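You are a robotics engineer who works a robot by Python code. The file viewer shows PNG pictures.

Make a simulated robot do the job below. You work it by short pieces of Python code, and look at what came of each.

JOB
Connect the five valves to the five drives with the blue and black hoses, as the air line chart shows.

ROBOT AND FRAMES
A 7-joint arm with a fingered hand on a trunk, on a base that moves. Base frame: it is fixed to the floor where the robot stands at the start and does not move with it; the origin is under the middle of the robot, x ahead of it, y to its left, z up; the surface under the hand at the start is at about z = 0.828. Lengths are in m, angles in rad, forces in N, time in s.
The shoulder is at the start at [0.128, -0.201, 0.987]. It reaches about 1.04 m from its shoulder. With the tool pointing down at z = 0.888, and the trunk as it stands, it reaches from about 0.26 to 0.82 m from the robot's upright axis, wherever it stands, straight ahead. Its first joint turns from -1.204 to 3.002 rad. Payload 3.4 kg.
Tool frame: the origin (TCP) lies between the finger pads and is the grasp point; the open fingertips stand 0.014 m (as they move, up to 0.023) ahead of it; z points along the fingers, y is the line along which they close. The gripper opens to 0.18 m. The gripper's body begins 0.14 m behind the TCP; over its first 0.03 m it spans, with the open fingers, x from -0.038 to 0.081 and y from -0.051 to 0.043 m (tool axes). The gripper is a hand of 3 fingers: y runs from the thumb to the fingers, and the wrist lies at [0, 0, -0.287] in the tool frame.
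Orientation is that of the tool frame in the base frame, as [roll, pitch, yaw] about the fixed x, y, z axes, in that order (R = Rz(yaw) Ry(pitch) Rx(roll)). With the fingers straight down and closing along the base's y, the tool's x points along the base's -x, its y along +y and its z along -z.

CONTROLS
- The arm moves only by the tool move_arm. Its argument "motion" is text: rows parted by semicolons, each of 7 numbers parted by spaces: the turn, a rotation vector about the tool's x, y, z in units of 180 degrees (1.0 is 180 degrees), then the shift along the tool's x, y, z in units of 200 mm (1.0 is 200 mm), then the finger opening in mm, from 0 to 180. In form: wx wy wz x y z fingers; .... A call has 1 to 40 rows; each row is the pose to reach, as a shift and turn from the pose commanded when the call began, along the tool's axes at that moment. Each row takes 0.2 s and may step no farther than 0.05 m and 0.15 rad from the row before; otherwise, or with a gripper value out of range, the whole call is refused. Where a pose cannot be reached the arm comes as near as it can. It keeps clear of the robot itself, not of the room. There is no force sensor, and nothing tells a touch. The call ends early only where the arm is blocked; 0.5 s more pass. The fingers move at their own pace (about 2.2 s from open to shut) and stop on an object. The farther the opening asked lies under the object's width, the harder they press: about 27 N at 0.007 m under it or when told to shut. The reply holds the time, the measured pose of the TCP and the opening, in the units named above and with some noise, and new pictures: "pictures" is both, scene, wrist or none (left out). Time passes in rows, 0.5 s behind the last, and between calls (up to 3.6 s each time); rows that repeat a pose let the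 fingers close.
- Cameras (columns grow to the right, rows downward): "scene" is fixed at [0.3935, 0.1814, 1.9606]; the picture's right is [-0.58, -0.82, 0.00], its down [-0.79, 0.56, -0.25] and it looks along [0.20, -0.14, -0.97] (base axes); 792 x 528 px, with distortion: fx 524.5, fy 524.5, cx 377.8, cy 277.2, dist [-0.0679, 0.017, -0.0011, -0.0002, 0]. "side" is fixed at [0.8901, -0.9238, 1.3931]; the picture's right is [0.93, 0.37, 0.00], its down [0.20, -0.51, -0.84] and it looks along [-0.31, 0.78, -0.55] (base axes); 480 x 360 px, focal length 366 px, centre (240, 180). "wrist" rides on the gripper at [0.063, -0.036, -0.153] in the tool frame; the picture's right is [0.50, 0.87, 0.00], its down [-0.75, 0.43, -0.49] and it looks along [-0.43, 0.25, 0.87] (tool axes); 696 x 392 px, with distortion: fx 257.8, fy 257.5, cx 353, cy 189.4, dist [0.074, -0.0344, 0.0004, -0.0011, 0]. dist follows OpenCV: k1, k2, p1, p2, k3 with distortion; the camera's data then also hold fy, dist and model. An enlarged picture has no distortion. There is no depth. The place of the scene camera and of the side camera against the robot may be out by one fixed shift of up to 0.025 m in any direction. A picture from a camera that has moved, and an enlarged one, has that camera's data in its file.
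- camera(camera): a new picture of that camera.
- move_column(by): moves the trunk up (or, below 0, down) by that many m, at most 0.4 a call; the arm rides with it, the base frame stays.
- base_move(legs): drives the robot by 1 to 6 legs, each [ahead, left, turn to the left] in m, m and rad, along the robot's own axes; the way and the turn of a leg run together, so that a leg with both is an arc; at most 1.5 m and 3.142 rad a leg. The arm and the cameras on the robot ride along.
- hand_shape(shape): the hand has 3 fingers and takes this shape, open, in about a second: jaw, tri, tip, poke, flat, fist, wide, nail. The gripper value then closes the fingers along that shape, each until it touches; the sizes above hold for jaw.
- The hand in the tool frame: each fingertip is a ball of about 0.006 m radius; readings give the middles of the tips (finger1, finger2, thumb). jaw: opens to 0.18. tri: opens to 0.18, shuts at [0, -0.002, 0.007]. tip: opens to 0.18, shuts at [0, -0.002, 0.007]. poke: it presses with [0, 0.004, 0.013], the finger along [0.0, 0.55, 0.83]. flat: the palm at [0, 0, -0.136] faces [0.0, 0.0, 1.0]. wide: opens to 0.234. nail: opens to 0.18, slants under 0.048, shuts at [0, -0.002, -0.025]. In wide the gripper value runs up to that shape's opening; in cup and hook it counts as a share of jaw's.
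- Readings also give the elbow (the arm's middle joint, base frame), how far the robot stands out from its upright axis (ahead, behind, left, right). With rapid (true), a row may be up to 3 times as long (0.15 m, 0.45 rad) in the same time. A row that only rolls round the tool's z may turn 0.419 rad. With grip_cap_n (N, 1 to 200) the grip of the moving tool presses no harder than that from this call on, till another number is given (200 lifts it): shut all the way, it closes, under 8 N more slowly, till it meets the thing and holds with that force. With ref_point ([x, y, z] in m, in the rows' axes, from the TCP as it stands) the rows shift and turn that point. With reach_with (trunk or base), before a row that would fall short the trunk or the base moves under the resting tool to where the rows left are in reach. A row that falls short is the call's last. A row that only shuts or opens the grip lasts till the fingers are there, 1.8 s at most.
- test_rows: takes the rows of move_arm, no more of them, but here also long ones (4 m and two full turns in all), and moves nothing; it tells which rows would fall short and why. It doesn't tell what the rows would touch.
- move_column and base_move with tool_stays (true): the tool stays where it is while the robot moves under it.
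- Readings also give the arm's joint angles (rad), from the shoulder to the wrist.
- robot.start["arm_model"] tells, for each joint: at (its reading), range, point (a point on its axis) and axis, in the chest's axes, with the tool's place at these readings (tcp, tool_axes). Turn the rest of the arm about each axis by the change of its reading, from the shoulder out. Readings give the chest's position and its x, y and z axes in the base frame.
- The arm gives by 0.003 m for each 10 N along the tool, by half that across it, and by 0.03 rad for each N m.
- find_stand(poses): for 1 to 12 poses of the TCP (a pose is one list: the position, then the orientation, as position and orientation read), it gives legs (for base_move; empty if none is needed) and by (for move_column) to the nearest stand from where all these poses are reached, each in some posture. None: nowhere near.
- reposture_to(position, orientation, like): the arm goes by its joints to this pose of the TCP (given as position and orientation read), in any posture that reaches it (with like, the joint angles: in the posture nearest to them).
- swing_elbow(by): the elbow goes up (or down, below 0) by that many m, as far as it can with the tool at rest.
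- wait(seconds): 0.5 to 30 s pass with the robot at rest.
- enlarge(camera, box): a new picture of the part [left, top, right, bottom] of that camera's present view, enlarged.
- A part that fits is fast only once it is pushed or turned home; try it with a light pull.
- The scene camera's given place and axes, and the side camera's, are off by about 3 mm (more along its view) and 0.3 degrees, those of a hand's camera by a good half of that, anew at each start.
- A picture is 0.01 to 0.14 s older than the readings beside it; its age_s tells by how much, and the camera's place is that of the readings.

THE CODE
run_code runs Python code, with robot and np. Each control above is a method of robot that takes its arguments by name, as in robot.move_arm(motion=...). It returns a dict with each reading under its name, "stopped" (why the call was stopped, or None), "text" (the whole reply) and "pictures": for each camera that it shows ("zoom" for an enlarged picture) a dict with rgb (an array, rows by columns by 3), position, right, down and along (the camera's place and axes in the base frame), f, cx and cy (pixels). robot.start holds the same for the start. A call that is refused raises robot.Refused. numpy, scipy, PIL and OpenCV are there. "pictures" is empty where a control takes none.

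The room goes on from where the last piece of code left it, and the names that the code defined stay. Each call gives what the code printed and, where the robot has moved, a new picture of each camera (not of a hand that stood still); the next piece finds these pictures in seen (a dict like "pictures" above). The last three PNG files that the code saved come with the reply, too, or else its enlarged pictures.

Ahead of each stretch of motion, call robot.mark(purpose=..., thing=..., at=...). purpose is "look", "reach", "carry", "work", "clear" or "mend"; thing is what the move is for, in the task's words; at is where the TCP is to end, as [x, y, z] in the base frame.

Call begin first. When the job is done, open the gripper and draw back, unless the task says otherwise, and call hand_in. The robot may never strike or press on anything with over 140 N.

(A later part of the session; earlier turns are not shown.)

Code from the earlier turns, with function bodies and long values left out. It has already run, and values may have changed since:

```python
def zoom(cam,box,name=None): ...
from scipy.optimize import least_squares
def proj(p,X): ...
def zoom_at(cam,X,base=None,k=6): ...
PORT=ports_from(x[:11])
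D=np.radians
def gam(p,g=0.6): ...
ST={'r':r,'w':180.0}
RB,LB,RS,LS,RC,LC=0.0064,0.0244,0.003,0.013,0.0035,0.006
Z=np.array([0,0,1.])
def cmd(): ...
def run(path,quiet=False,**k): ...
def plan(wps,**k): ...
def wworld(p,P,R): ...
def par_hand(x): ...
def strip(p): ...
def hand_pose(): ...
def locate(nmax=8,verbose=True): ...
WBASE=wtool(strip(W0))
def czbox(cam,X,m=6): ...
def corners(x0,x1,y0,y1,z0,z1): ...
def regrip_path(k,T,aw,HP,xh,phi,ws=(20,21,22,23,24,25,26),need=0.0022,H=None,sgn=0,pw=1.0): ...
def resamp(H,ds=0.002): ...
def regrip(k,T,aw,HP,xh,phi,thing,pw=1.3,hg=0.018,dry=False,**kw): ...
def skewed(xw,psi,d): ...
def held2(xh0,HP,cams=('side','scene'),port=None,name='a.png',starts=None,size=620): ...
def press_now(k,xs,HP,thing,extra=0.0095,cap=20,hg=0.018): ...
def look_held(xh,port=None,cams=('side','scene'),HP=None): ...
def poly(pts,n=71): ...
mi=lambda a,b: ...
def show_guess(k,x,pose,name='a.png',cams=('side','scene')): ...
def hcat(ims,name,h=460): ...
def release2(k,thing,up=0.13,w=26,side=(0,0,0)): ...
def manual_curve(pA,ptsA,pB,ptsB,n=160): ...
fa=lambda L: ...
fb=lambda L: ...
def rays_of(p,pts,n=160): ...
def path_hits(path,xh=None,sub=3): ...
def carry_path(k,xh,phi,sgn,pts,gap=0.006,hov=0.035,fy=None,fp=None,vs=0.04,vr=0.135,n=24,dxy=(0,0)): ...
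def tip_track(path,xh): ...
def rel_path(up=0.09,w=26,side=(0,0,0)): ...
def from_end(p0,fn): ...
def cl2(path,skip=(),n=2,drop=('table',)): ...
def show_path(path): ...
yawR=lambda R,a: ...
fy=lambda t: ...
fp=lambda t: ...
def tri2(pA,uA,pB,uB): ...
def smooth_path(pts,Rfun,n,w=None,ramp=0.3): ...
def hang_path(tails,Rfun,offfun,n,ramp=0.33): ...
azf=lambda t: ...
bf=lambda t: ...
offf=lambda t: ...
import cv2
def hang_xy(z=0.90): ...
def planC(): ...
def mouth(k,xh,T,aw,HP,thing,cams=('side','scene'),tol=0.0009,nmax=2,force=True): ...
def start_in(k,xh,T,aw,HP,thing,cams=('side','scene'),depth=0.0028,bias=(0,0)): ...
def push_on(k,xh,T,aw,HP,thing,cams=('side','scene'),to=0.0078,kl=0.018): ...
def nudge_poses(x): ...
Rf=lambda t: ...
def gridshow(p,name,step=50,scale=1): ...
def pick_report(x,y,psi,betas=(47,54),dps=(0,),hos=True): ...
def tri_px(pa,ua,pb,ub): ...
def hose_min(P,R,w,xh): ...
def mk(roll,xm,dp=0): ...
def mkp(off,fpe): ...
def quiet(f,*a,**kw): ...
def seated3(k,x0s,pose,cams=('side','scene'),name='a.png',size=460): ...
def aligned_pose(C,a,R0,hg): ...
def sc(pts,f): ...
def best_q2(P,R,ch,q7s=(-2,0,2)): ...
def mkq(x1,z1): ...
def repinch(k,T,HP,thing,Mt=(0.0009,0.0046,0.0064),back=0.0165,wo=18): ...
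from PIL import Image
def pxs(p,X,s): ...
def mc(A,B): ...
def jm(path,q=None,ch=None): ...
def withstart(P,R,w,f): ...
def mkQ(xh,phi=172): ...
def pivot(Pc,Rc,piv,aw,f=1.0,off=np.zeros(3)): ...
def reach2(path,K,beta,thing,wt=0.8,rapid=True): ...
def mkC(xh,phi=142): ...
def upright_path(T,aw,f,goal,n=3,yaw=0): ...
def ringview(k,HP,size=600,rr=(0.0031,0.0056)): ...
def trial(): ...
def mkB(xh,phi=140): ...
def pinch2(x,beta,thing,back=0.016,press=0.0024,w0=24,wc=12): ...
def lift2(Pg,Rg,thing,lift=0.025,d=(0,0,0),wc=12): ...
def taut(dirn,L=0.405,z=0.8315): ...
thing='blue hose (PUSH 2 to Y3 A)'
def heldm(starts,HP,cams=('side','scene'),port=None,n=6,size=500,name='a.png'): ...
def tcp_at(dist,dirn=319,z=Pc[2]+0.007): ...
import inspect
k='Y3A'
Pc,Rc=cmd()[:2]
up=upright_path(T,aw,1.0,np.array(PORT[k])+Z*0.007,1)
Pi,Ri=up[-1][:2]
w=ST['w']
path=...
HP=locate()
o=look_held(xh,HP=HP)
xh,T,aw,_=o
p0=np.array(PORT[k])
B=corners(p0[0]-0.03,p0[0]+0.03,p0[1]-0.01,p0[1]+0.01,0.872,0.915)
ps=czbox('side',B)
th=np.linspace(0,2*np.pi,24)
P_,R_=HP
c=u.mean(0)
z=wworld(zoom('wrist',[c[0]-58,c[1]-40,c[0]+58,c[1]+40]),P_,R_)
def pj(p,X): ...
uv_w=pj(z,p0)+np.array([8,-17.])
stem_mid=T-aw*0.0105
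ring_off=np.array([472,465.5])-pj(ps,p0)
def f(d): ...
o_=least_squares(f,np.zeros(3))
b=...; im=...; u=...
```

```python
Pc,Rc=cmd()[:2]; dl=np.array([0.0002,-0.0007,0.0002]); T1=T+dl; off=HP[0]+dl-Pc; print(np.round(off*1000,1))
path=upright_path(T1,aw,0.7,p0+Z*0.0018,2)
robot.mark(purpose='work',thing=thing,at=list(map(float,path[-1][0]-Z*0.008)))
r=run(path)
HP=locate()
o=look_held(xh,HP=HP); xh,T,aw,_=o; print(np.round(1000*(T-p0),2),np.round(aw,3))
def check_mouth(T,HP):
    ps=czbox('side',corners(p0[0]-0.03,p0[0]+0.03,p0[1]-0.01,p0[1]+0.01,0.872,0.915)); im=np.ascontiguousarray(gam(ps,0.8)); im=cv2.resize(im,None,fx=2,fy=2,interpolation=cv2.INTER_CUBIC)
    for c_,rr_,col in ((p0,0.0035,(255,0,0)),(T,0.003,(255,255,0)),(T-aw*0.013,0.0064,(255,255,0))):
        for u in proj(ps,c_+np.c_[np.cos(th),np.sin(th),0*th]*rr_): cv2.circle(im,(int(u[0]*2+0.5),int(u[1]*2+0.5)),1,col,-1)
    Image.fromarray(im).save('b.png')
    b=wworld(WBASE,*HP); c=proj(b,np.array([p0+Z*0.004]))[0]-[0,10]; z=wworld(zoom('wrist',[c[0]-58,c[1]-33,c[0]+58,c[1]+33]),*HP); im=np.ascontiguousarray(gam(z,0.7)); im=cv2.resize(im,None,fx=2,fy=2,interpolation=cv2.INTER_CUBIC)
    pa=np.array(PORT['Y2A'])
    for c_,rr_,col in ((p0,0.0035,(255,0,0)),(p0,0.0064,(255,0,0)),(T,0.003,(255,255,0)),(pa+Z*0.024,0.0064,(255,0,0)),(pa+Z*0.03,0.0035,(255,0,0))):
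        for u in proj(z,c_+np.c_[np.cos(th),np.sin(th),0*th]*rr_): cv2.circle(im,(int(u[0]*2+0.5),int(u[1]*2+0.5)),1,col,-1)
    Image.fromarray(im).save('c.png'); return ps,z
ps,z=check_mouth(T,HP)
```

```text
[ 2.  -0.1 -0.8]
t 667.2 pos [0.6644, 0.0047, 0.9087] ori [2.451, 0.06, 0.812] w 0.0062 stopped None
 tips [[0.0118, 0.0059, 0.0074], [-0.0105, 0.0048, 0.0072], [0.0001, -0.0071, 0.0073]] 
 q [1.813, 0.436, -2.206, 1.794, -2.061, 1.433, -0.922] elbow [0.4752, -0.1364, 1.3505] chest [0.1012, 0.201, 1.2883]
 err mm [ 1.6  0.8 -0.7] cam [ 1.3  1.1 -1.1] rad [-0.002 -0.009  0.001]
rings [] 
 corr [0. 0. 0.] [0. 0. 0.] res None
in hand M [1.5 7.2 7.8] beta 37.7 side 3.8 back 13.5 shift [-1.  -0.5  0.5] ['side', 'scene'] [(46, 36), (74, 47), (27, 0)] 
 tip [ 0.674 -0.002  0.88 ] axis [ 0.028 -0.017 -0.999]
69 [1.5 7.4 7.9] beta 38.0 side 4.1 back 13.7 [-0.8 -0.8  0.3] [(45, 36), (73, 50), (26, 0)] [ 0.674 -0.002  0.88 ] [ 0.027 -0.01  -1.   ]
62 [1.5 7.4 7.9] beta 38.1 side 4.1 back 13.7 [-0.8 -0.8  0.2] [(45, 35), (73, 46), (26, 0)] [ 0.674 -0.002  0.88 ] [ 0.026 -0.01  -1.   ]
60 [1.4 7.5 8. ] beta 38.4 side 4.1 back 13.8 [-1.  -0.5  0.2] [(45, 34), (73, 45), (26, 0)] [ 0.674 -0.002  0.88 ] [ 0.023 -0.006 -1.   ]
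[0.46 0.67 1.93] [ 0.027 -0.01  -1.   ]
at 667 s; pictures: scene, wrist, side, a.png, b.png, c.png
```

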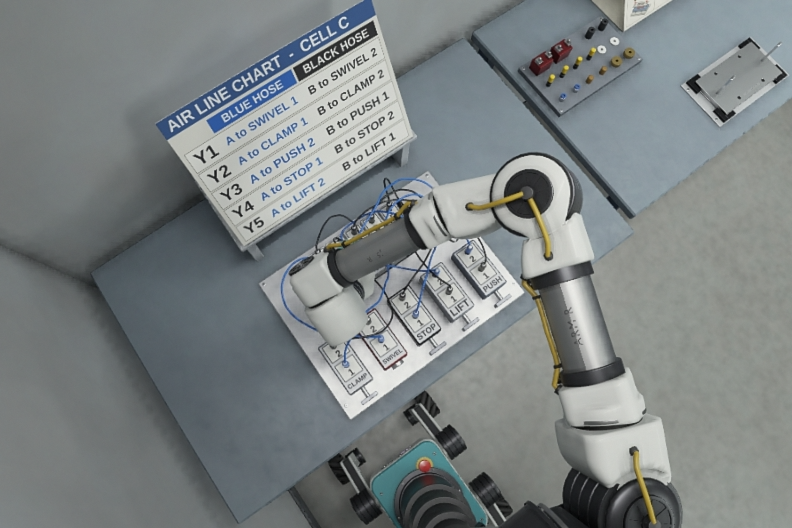

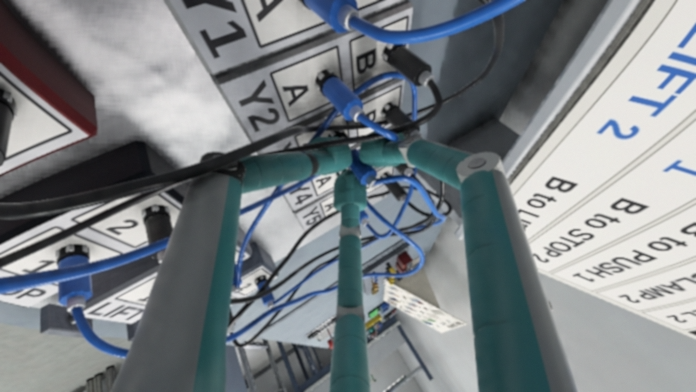

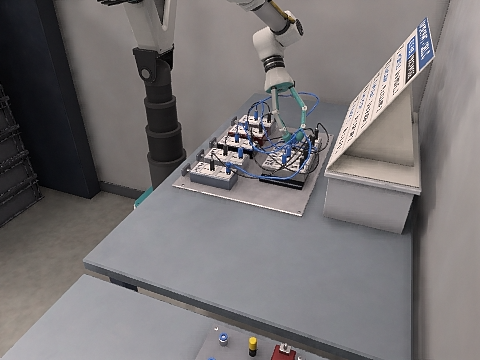

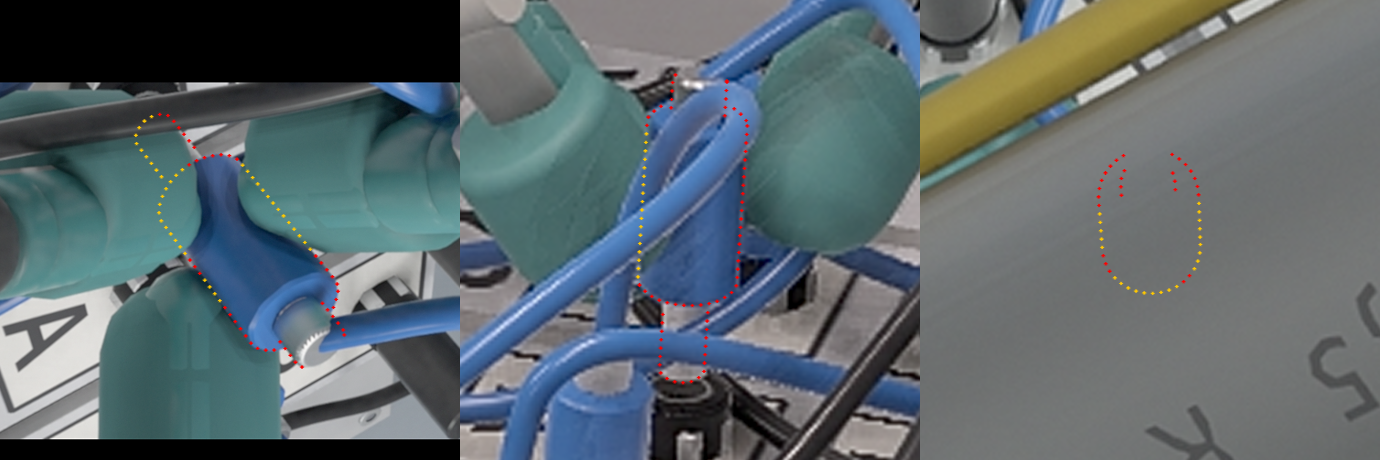

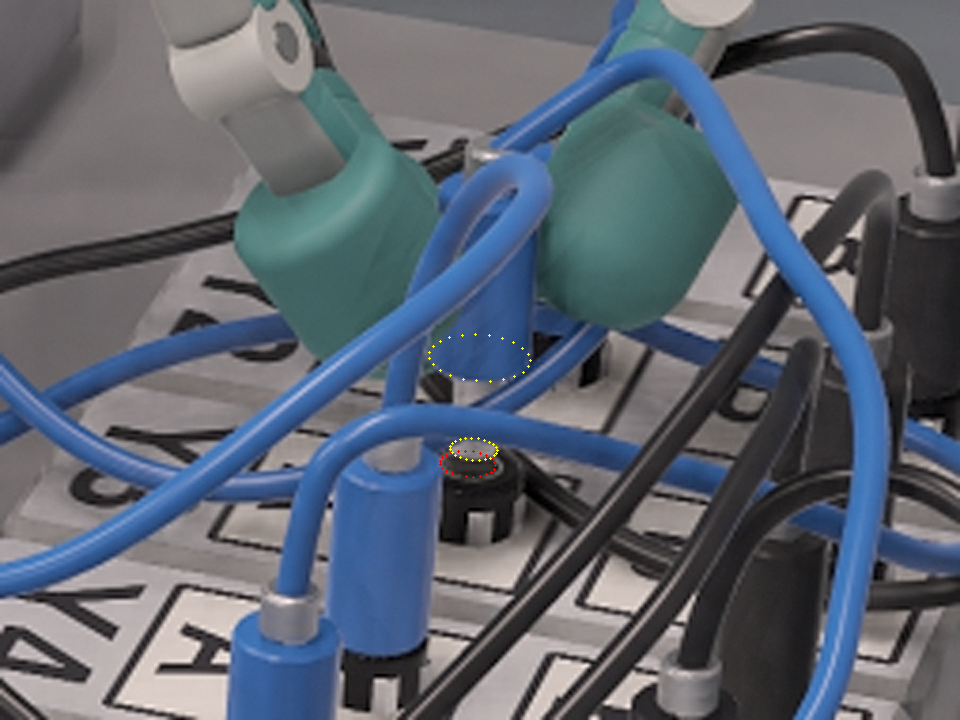

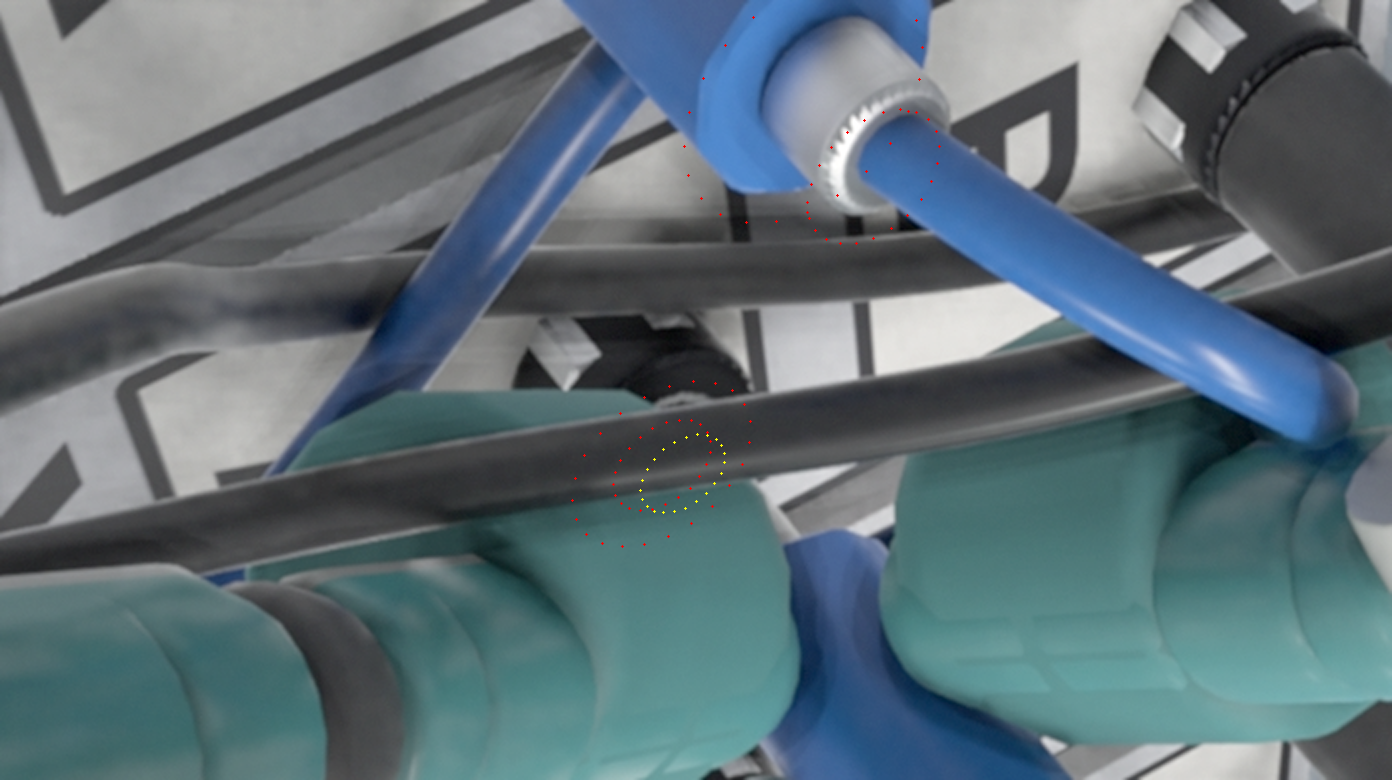

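```python
def solve_e(ps,z,T,ring_w_disp,ring_s,tip_s):
    uv_w=pj(z,p0)+np.array(ring_w_disp,float); ro=np.array(ring_s,float)-pj(ps,p0)
    def f(d):
        d=d/1000
        return np.r_[(pj(z,p0-d)-uv_w)/6,(pj(ps,T+d)+ro-np.array(tip_s))/2.5,d*1000/2.0]
    o_=least_squares(f,np.zeros(3)); print('delta',np.round(o_.x,2),'res',np.round(o_.fun[:4],1),'tip offset',np.round((T-p0)*1000+o_.x,2)); return o_.x/1000
dl=solve_e(ps,z,T,(10,-28),(473,465.5),(474,447.5))
print(z['right'],z['down'])
```

```text
delta [-0.81 -0.95  0.74] res [-1.1  0.8 -1.   0. ] tip offset [-0.36 -0.28  2.67]
[ 0.851 -0.074  0.52 ] [-0.474 -0.533  0.701]
at 667 s; pictures: none, as the robot has not moved
```

```python
Pc,Rc=cmd()[:2]; ST['free_off']=(HP[0]+dl-Pc,HP[1]@Rc.T); print(np.round(ST['free_off'][0]*1000,1))
e=T+dl-p0; P1=Pc-np.r_[e[:2]*0.6,0.0015]; P2=Pc-np.r_[e[:2]*0.6,e[2]+0.0056]
robot.mark(purpose='work',thing=thing,at=list(map(float,P2)))
r=run([(P1,Rc,ST['w']),(P1+(P2-P1)/3,Rc,ST['w']),(P1+(P2-P1)*2/3,Rc,ST['w']),(P2,Rc,ST['w'])])
HP=locate(); HP=(HP[0]+dl*0.7,HP[1])
o=held2(xh,HP,cams=('side',),starts=10,size=460,port=k); xh,T,aw,_=o; print(np.round(1000*(T-p0),2),np.round(aw,3))
ps,z=check_mouth(T,HP)
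```

```text
[ 1.2 -0.1  0.2]
t 668.4 pos [0.6639, 0.004, 0.8994] ori [2.458, 0.066, 0.813] w 0.0066 stopped None
 tips [[0.0106, 0.007, 0.0082], [-0.0102, 0.005, 0.0078], [0.0001, -0.0071, 0.0073]] 
 q [1.798, 0.431, -2.211, 1.778, -2.065, 1.424, -0.923] elbow [0.4776, -0.1308, 1.3473] chest [0.1009, 0.2012, 1.2883]
 err mm [ 0.9 -0.  -1.7] cam [-0.3  0.3 -1.4] rad [-0.002 -0.     0.002]
rings [] 
 corr [0. 0. 0.] [0. 0. 0.] res None
45 [1.3 8.3 8.1] beta 40.4 side 6.3 back 13.6 [-0.4 -0.2 -0. ] [(39, 30), (48, 25)] [ 0.672 -0.003  0.873] [ 0.014  0.046 -0.999]
44 [1.3 8.3 8.1] beta 40.4 side 5.9 back 13.4 [-0.3 -0.2  0.2] [(39, 27), (49, 27)] [ 0.672 -0.003  0.873] [ 0.01   0.042 -0.999]
39 [1.2 8.3 8.1] beta 39.2 side 5.2 back 13.6 [-0.4 -0.2 -0.1] [(39, 25), (48, 25)] [ 0.672 -0.003  0.872] [ 0.016  0.018 -1.   ]
[-1.    0.25 -5.96] [ 0.014  0.046 -0.999]
at 668 s; pictures: scene, wrist, side, a.png, b.png, c.png
```

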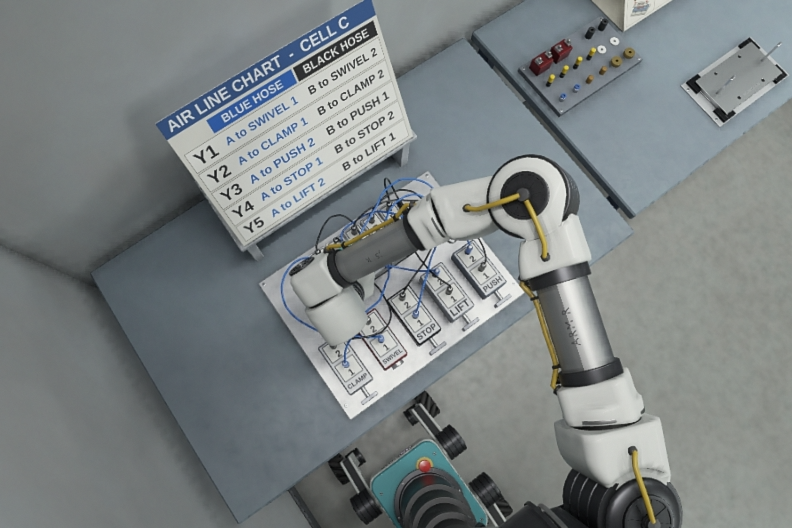

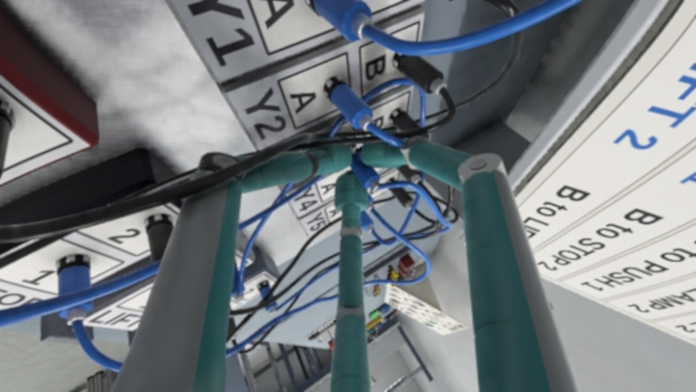

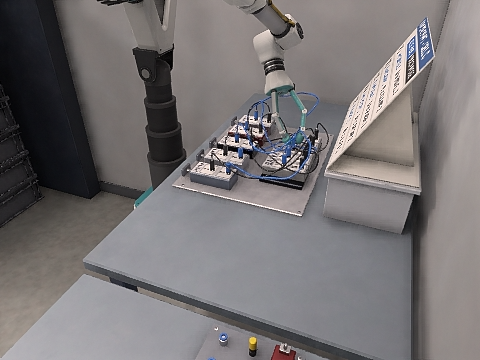

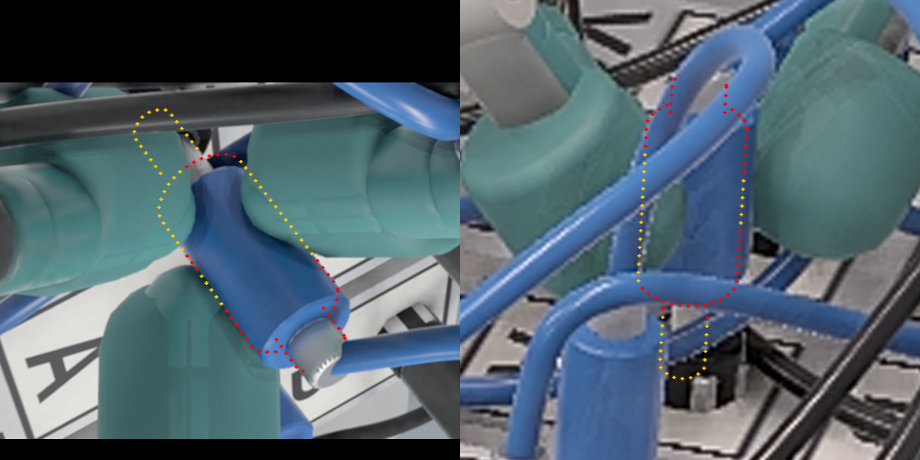

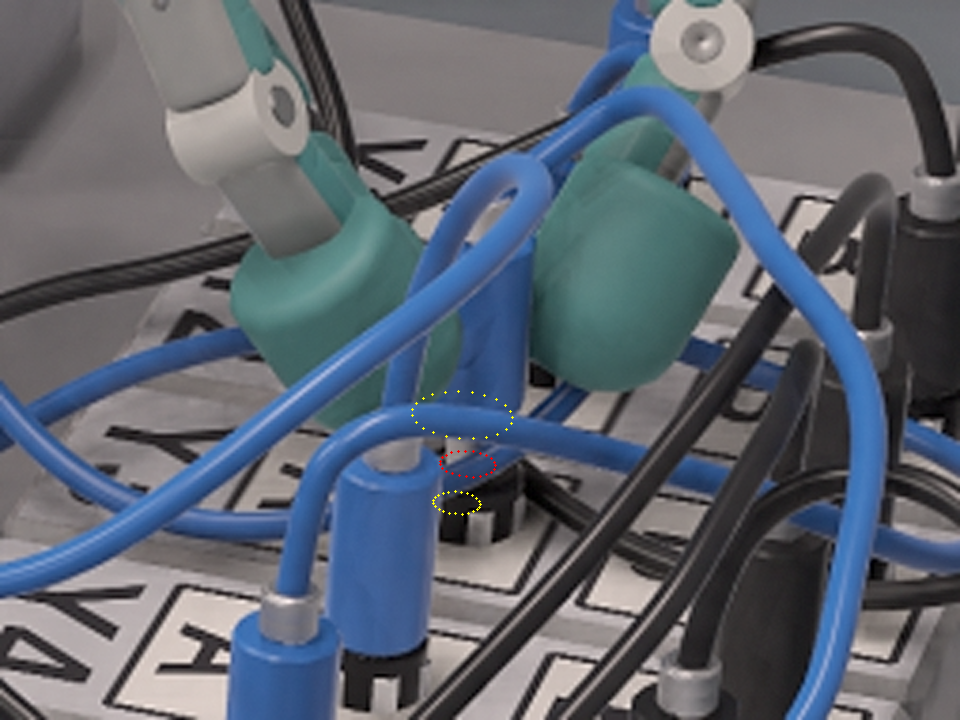

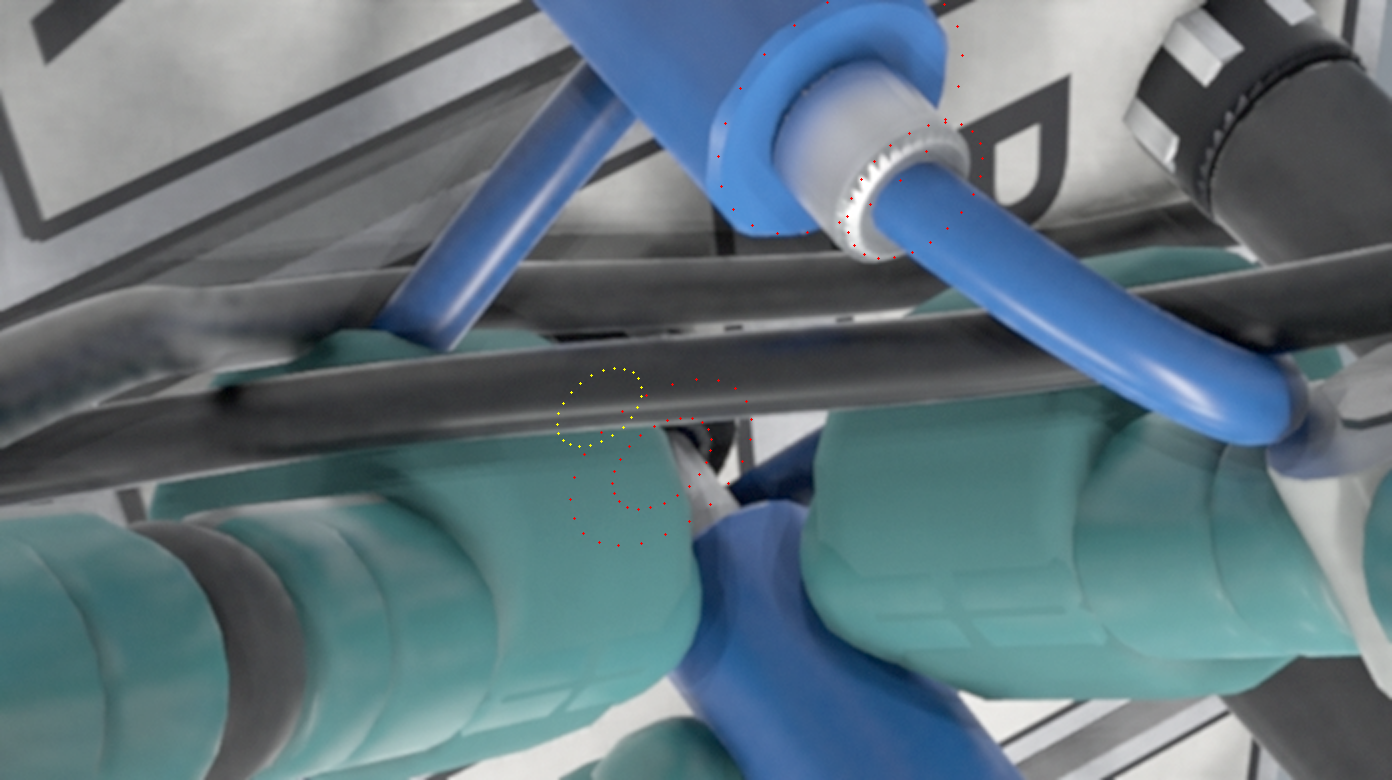

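```python
HP=hand_pose(); print(np.round((HP[0]-cmd()[0])*1000,1))
o=heldm([[0.0013,0.0083,0.008,D(40),D(6),0.0155],[0.0013,0.009,0.008,D(42),D(4),0.0155],[0.0013,0.008,0.007,D(38),D(6),0.015],[0.0015,0.009,0.0075,D(44),D(6),0.016]],HP,cams=('side',),size=600)
print(np.round(1000*(o[1]-p0),2),np.round(o[2],3))
```

```text
[ 0.4  0.1 -1.4]
   45 [1.1 8.7 8.2] beta 45.1 side 8.6 back 15.9 [-0.1 -0.1  0.2] [(43, 28), (64, 31)] [0.672 0.    0.87 ] [-0.015  0.131 -0.991]
   48 [0.9 9.2 7.9] beta 40.3 side 6.1 back 14.7 [-0.3 -0.2  0.5] [(46, 30), (70, 34)] [ 0.673 -0.003  0.871] [ 0.013  0.043 -0.999]
   42 [1.5 8.4 7.3] beta 40.0 side 5.6 back 15.9 [ 0.  0. -0.] [(46, 24), (66, 34)] [ 0.673 -0.002  0.87 ] [ 0.012  0.032 -0.999]
   46 [1.3 8.6 7.4] beta 45.1 side 8.7 back 15.9 [0.1 0.1 0. ] [(48, 28), (63, 33)] [0.672 0.001 0.871] [-0.015  0.133 -0.991]
53 [0.9 9.3 8. ] beta 40.1 side 6.0 back 14.7 [-0.3 -0.3  0.4] [(45, 32), (68, 35)] [ 0.673 -0.003  0.871] [ 0.014  0.039 -0.999]
52 [0.8 9.4 8. ] beta 40.7 side 6.2 back 14.8 [-0.3 -0.3  0.4] [(45, 31), (69, 35)] [ 0.673 -0.003  0.871] [ 0.01   0.049 -0.999]
48 [1.1 9.1 7.6] beta 38.6 side 5.4 back 13.4 [-0.3 -0.2  0.1] [(48, 31), (68, 33)] [ 0.673 -0.003  0.873] [ 0.027  0.013 -1.   ]
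[-0.1   0.02 -7.08] [ 0.014  0.039 -0.999]
at 668 s; pictures: a.png
```

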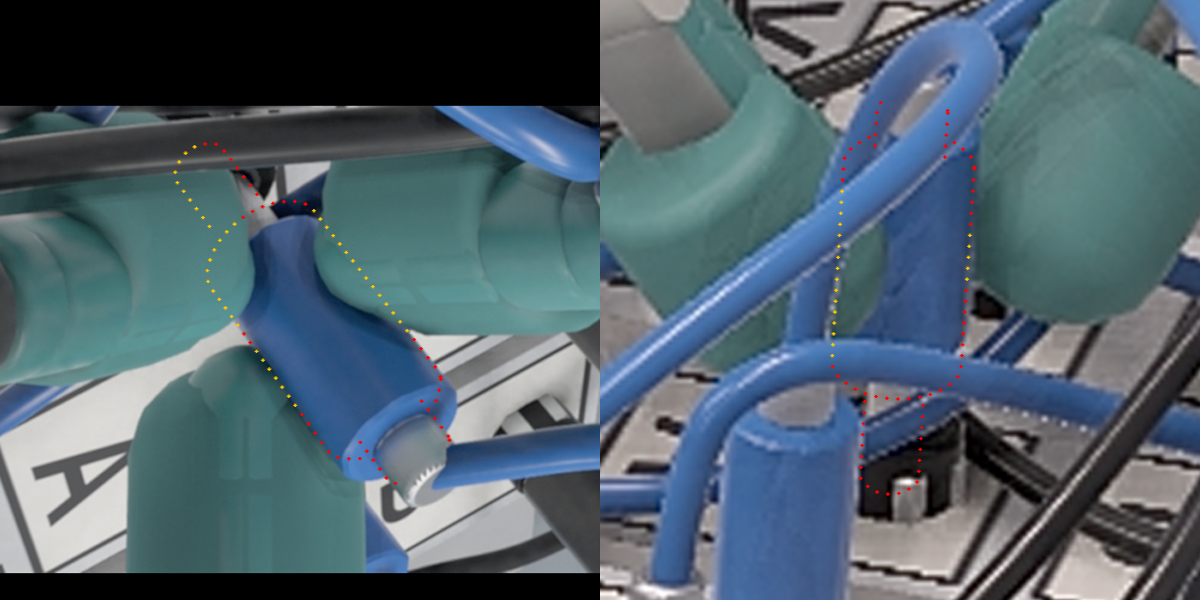

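```python
o=heldm([[0.001,0.009,0.008,D(40),D(6),0.0115],[0.001,0.0095,0.008,D(42),D(5),0.0115],[0.001,0.0085,0.0075,D(38),D(6),0.011],[0.001,0.009,0.008,D(44),D(6),0.012]],HP,cams=('side',),size=600)
print(np.round(1000*(o[1]-p0),2),np.round(o[2],3))
ps=czbox('side',corners(p0[0]-0.03,p0[0]+0.03,p0[1]-0.01,p0[1]+0.01,0.872,0.915)); gridshow(ps,'b.png',scale=2.2)
b=wworld(WBASE,*HP); z=wworld(zoom('wrist',[270,110,440,230]),*HP); gridshow(z,'c.png',scale=2)
```

```text
74 [1.3 8.5 7.7] beta 40.0 side 5.8 back 11.1 [-0.   0.   0.2] [(51, 44), (68, 40)] [ 0.673 -0.002  0.875] [ 0.014  0.035 -0.999]
   72 [1.3 8.6 7.7] beta 40.0 side 5.9 back 11.2 [-0.   0.   0.1] [(51, 45), (67, 38)] [ 0.673 -0.002  0.875] [ 0.015  0.038 -0.999]
   75 [1.4 8.5 7.5] beta 41.6 side 6.9 back 11.3 [-0.1 -0.   0.3] [(52, 46), (65, 39)] [ 0.673 -0.001  0.875] [ 0.007  0.068 -0.998]
   72 [1.3 8.5 7.7] beta 41.9 side 7.0 back 11.3 [-0.  -0.   0.2] [(52, 45), (64, 37)] [ 0.673 -0.001  0.875] [ 0.005  0.073 -0.997]
71 [1.4 8.5 7.5] beta 39.7 side 5.8 back 11.2 [0.1 0.1 0.2] [(51, 45), (67, 37)] [ 0.673 -0.002  0.875] [ 0.017  0.032 -0.999]
69 [1.3 8.7 7.6] beta 41.8 side 7.0 back 11.5 [-0.  -0.   0.2] [(52, 44), (65, 36)] [ 0.673 -0.001  0.875] [ 0.006  0.072 -0.997]
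66 [1.4 8.5 7.5] beta 41.7 side 6.9 back 11.3 [0.  0.  0.4] [(51, 42), (64, 35)] [ 0.673 -0.001  0.875] [ 0.006  0.069 -0.998]
[-0.21  0.79 -3.52] [ 0.017  0.032 -0.999]
at 668 s; pictures: a.png, b.png, c.png
```

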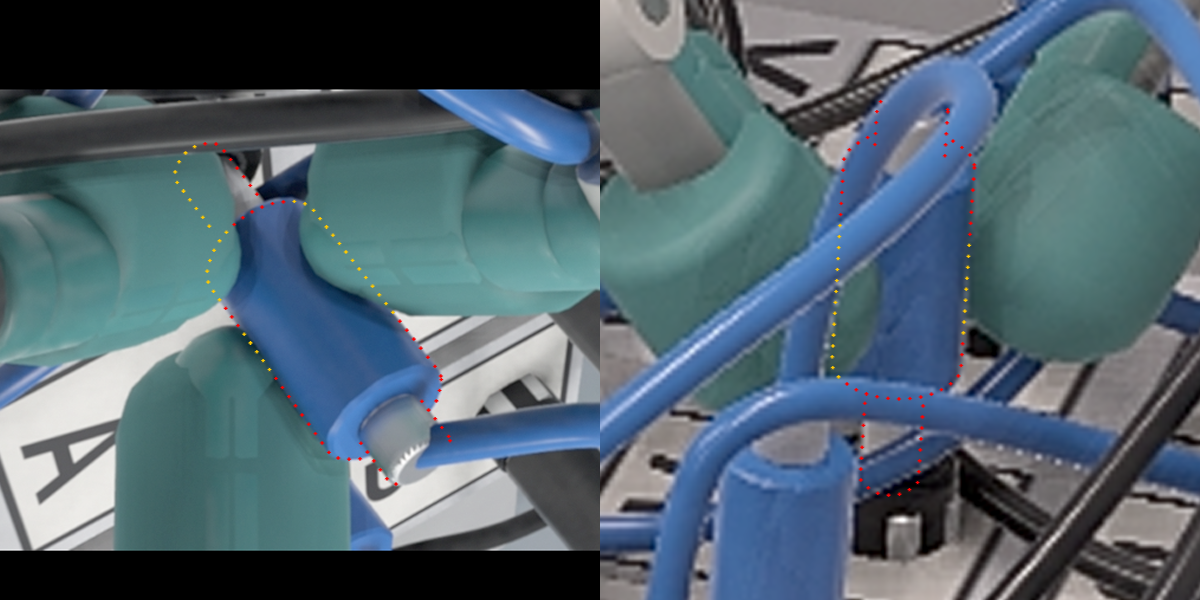

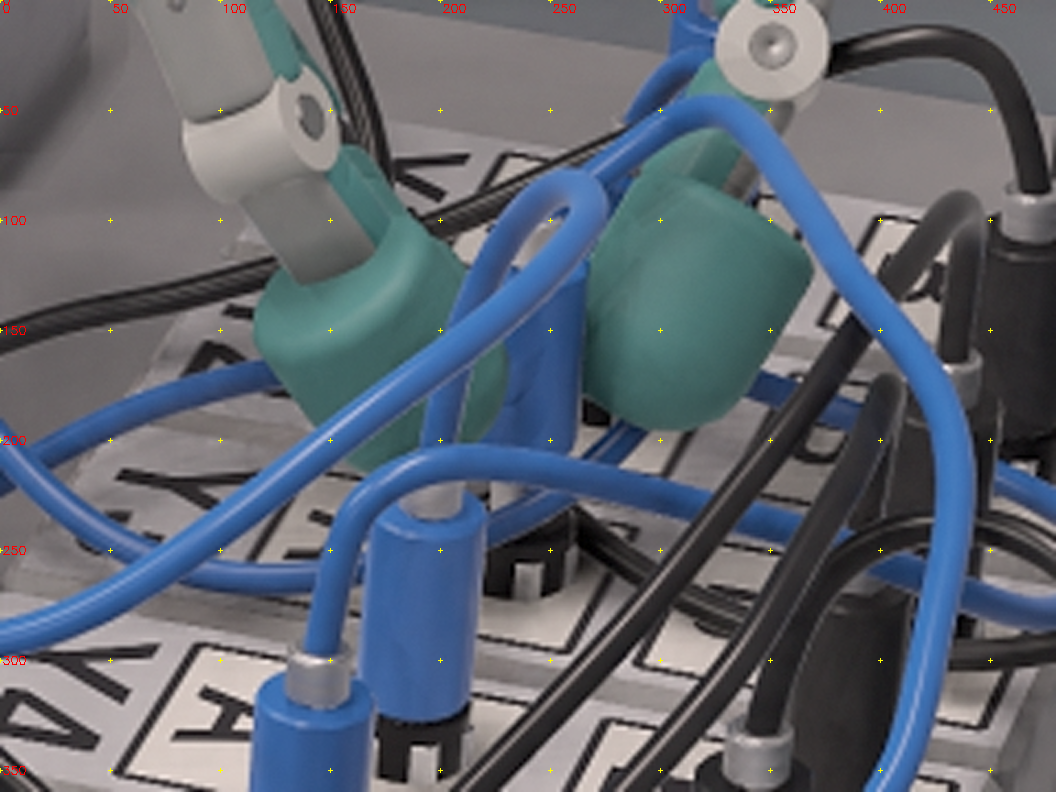

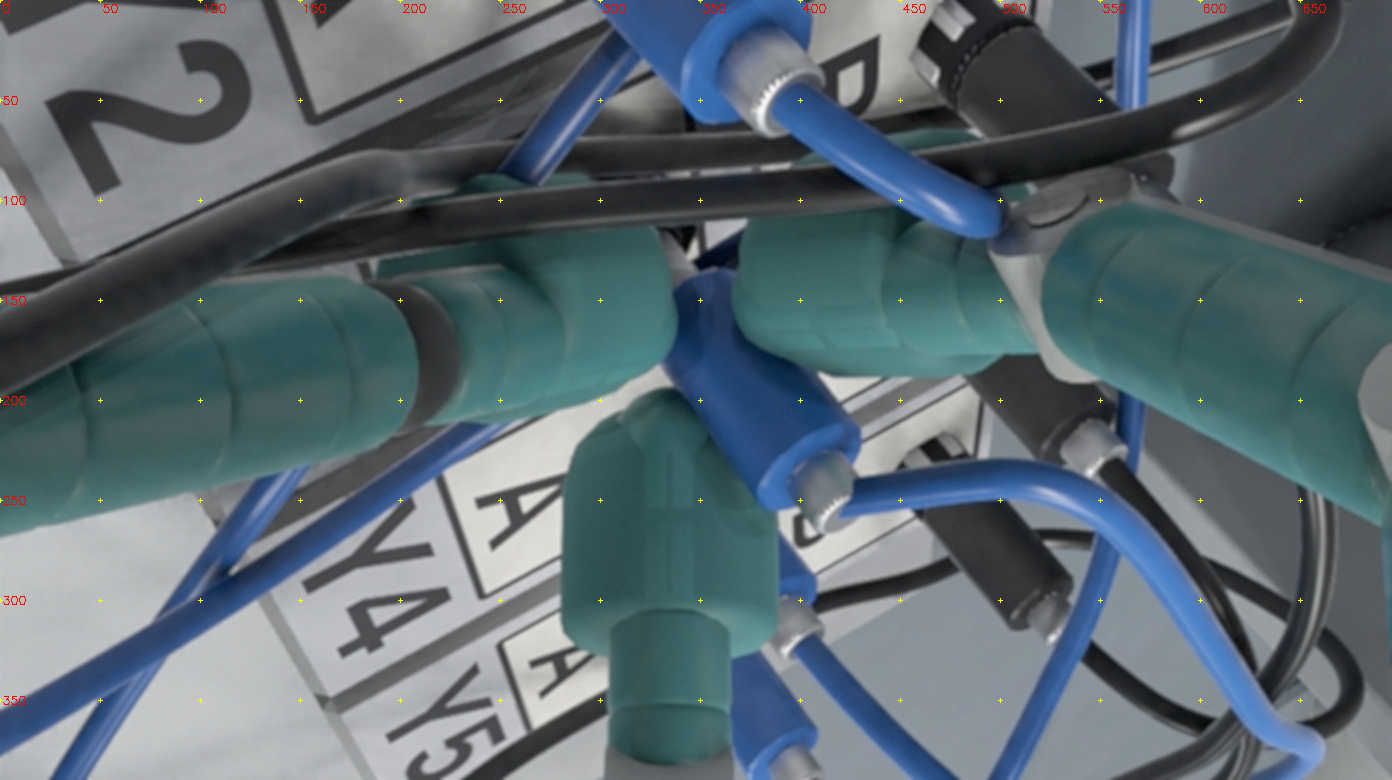

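```python
def ray_(p,uv):
    d=p['along']+p['right']*(uv[0]-p['cx'])/p['f']+p['down']*(uv[1]-p['cy'])/p['f']; return p['position'],d/np.linalg.norm(d)
def tri2(a,b):
    (o1,d1),(o2,d2)=a,b; t=np.linalg.lstsq(np.c_[d1,-d2],o2-o1,rcond=None)[0]; X1,X2=o1+d1*t[0],o2+d2*t[1]; return (X1+X2)/2,np.linalg.norm(X1-X2)
sidec=resamp(np.array([(292,196,0),(270,212,0),(252,229,0),(224,241,0),(190,253,0),(150,262,0),(100,262,0),(50,243,0),(0,200,0)],float),0.5)[:,:2]
for uv in [(352,133),(360,128),(368,123),(245,214),(200,240),(150,272),(100,300),(0,357)]:
    c_=[(tri2(ray_(z,uv),ray_(ps,s_)),s_) for s_ in sidec]; (X,e_),s_=min(c_,key=lambda t:t[0][1]); print(uv,np.round(s_),np.round((X-p0)*1000,1),round(e_*1000,2))
print('tips',np.round((np.array(ST['r']['fingertips'])@HP[1].T+HP[0]-p0)*1000,1))
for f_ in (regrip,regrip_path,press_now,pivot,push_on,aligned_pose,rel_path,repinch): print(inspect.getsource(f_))
```

```text
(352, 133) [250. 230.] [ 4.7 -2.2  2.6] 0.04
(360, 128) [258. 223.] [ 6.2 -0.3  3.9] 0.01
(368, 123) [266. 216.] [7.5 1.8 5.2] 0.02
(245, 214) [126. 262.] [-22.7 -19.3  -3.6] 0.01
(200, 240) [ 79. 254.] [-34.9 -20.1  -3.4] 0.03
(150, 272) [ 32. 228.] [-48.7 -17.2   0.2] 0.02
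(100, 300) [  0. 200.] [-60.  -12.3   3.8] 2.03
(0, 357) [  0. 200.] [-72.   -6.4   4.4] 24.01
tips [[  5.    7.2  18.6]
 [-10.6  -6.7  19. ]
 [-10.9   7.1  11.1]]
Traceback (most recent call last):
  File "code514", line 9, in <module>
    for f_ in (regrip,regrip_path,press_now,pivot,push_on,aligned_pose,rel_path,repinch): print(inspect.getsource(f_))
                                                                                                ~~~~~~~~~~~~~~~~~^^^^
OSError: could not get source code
at 668 s; pictures: none, as the robot has not moved
```

```python
xh,T,aw,_=o
Pc,Rc=cmd()[:2]; HP=(HP[0]+np.array([0.0,-0.0002,0.0002]),HP[1]); ST['free_off']=(HP[0]-Pc,HP[1]@Rc.T)
Mt=np.array([0.0009,0.0050,0.0064]); G=p0+Z*(LS-0.0038+0.0148); Pn=G-HP[1]@Mt-ST['free_off'][0]; print('shift',np.round(1000*(Pn-Pc),1))
print(cl2([(Pc+Z*0.0005,Rc,17),(Pn,Rc,17),(Pn-Z*0.004,Rc,9)],skip=(k,),n=4))
```

```text
shift [ 3.6 -1.8  4.4]
[('valves', 11), ('Y2A', 15), ('Y4A', 22), ('Y2B', 24)]
at 668 s; pictures: none, as the robot has not moved
```

```python
G=p0+Z*(LS-0.0038+0.0140); Pn=G-HP[1]@Mt-ST['free_off'][0]
robot.mark(purpose='work',thing=thing,at=list(map(float,Pn-Z*0.004)))
r=run([(Pc+Z*0.0005,Rc,16.5),(Pn,Rc,16.5),(Pn,Rc,12),(Pn,Rc,8)],grip_cap_n=5)
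HP=hand_pose()
o=heldm([[*Mt,D(40),D(4),0.014],[0.001,0.0065,0.007,D(40),D(5),0.013],[0.001,0.006,0.007,D(42),D(5),0.0155]],HP,cams=('side',),size=600)
print(np.round(1000*(o[1]-p0),2),np.round(o[2],3))
ps=czbox('side',corners(p0[0]-0.03,p0[0]+0.03,p0[1]-0.01,p0[1]+0.01,0.872,0.915)); gridshow(ps,'b.png',scale=2.2)
z=wworld(zoom('wrist',[270,110,440,230]),*HP); gridshow(z,'c.png',scale=2)
```

```text
t 670.4 pos [0.6661, 0.0025, 0.9022] ori [2.46, 0.065, 0.812] w 0.0129 stopped None
 tips [[0.0107, 0.0056, 0.0061], [-0.0099, 0.0039, 0.0067], [0.0005, -0.0097, 0.0059]] 
 q [1.805, 0.436, -2.208, 1.775, -2.058, 1.422, -0.939] elbow [0.477, -0.1325, 1.3455] chest [0.1011, 0.2012, 1.2883]
 err mm [-0.5  0.2 -2.5] cam [ 0.6  0.3 -1.2] rad [0.    0.001 0.   ]
   51 [1.2 5.  6.3] beta 40.7 side 4.7 back 13.7 [-0.  -0.1  0.5] [(47, 34), (65, 31)] [ 0.673 -0.001  0.874] [-0.009  0.032 -0.999]
   42 [0.5 6.7 7.1] beta 38.2 side 6.0 back 13.0 [-0.4 -0.3  0.3] [(46, 21), (73, 39)] [ 0.675 -0.004  0.875] [ 0.038  0.018 -0.999]
   54 [0.3 7.  7.4] beta 40.4 side 5.1 back 15.7 [-0.3 -0.2 -0.1] [(44, 28), (71, 40)] [ 0.674 -0.003  0.873] [-0.001  0.034 -0.999]
52 [0.1 7.2 7.5] beta 40.6 side 5.3 back 16.0 [-0.4 -0.2 -0.3] [(44, 27), (72, 40)] [ 0.674 -0.003  0.873] [-0.     0.039 -0.999]
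52 [0.1 7.3 7.5] beta 41.0 side 5.3 back 16.0 [-0.3 -0.1 -0.3] [(42, 29), (70, 37)] [ 0.674 -0.003  0.873] [-0.006  0.044 -0.999]
52 [0.  7.4 7.6] beta 40.9 side 5.3 back 16.1 [-0.4 -0.2 -0.3] [(42, 31), (70, 35)] [ 0.674 -0.004  0.873] [-0.004  0.042 -0.999]
[ 0.67 -0.71 -5.75] [-0.     0.039 -0.999]
at 670 s; pictures: scene, wrist, side, a.png, b.png, c.png
```

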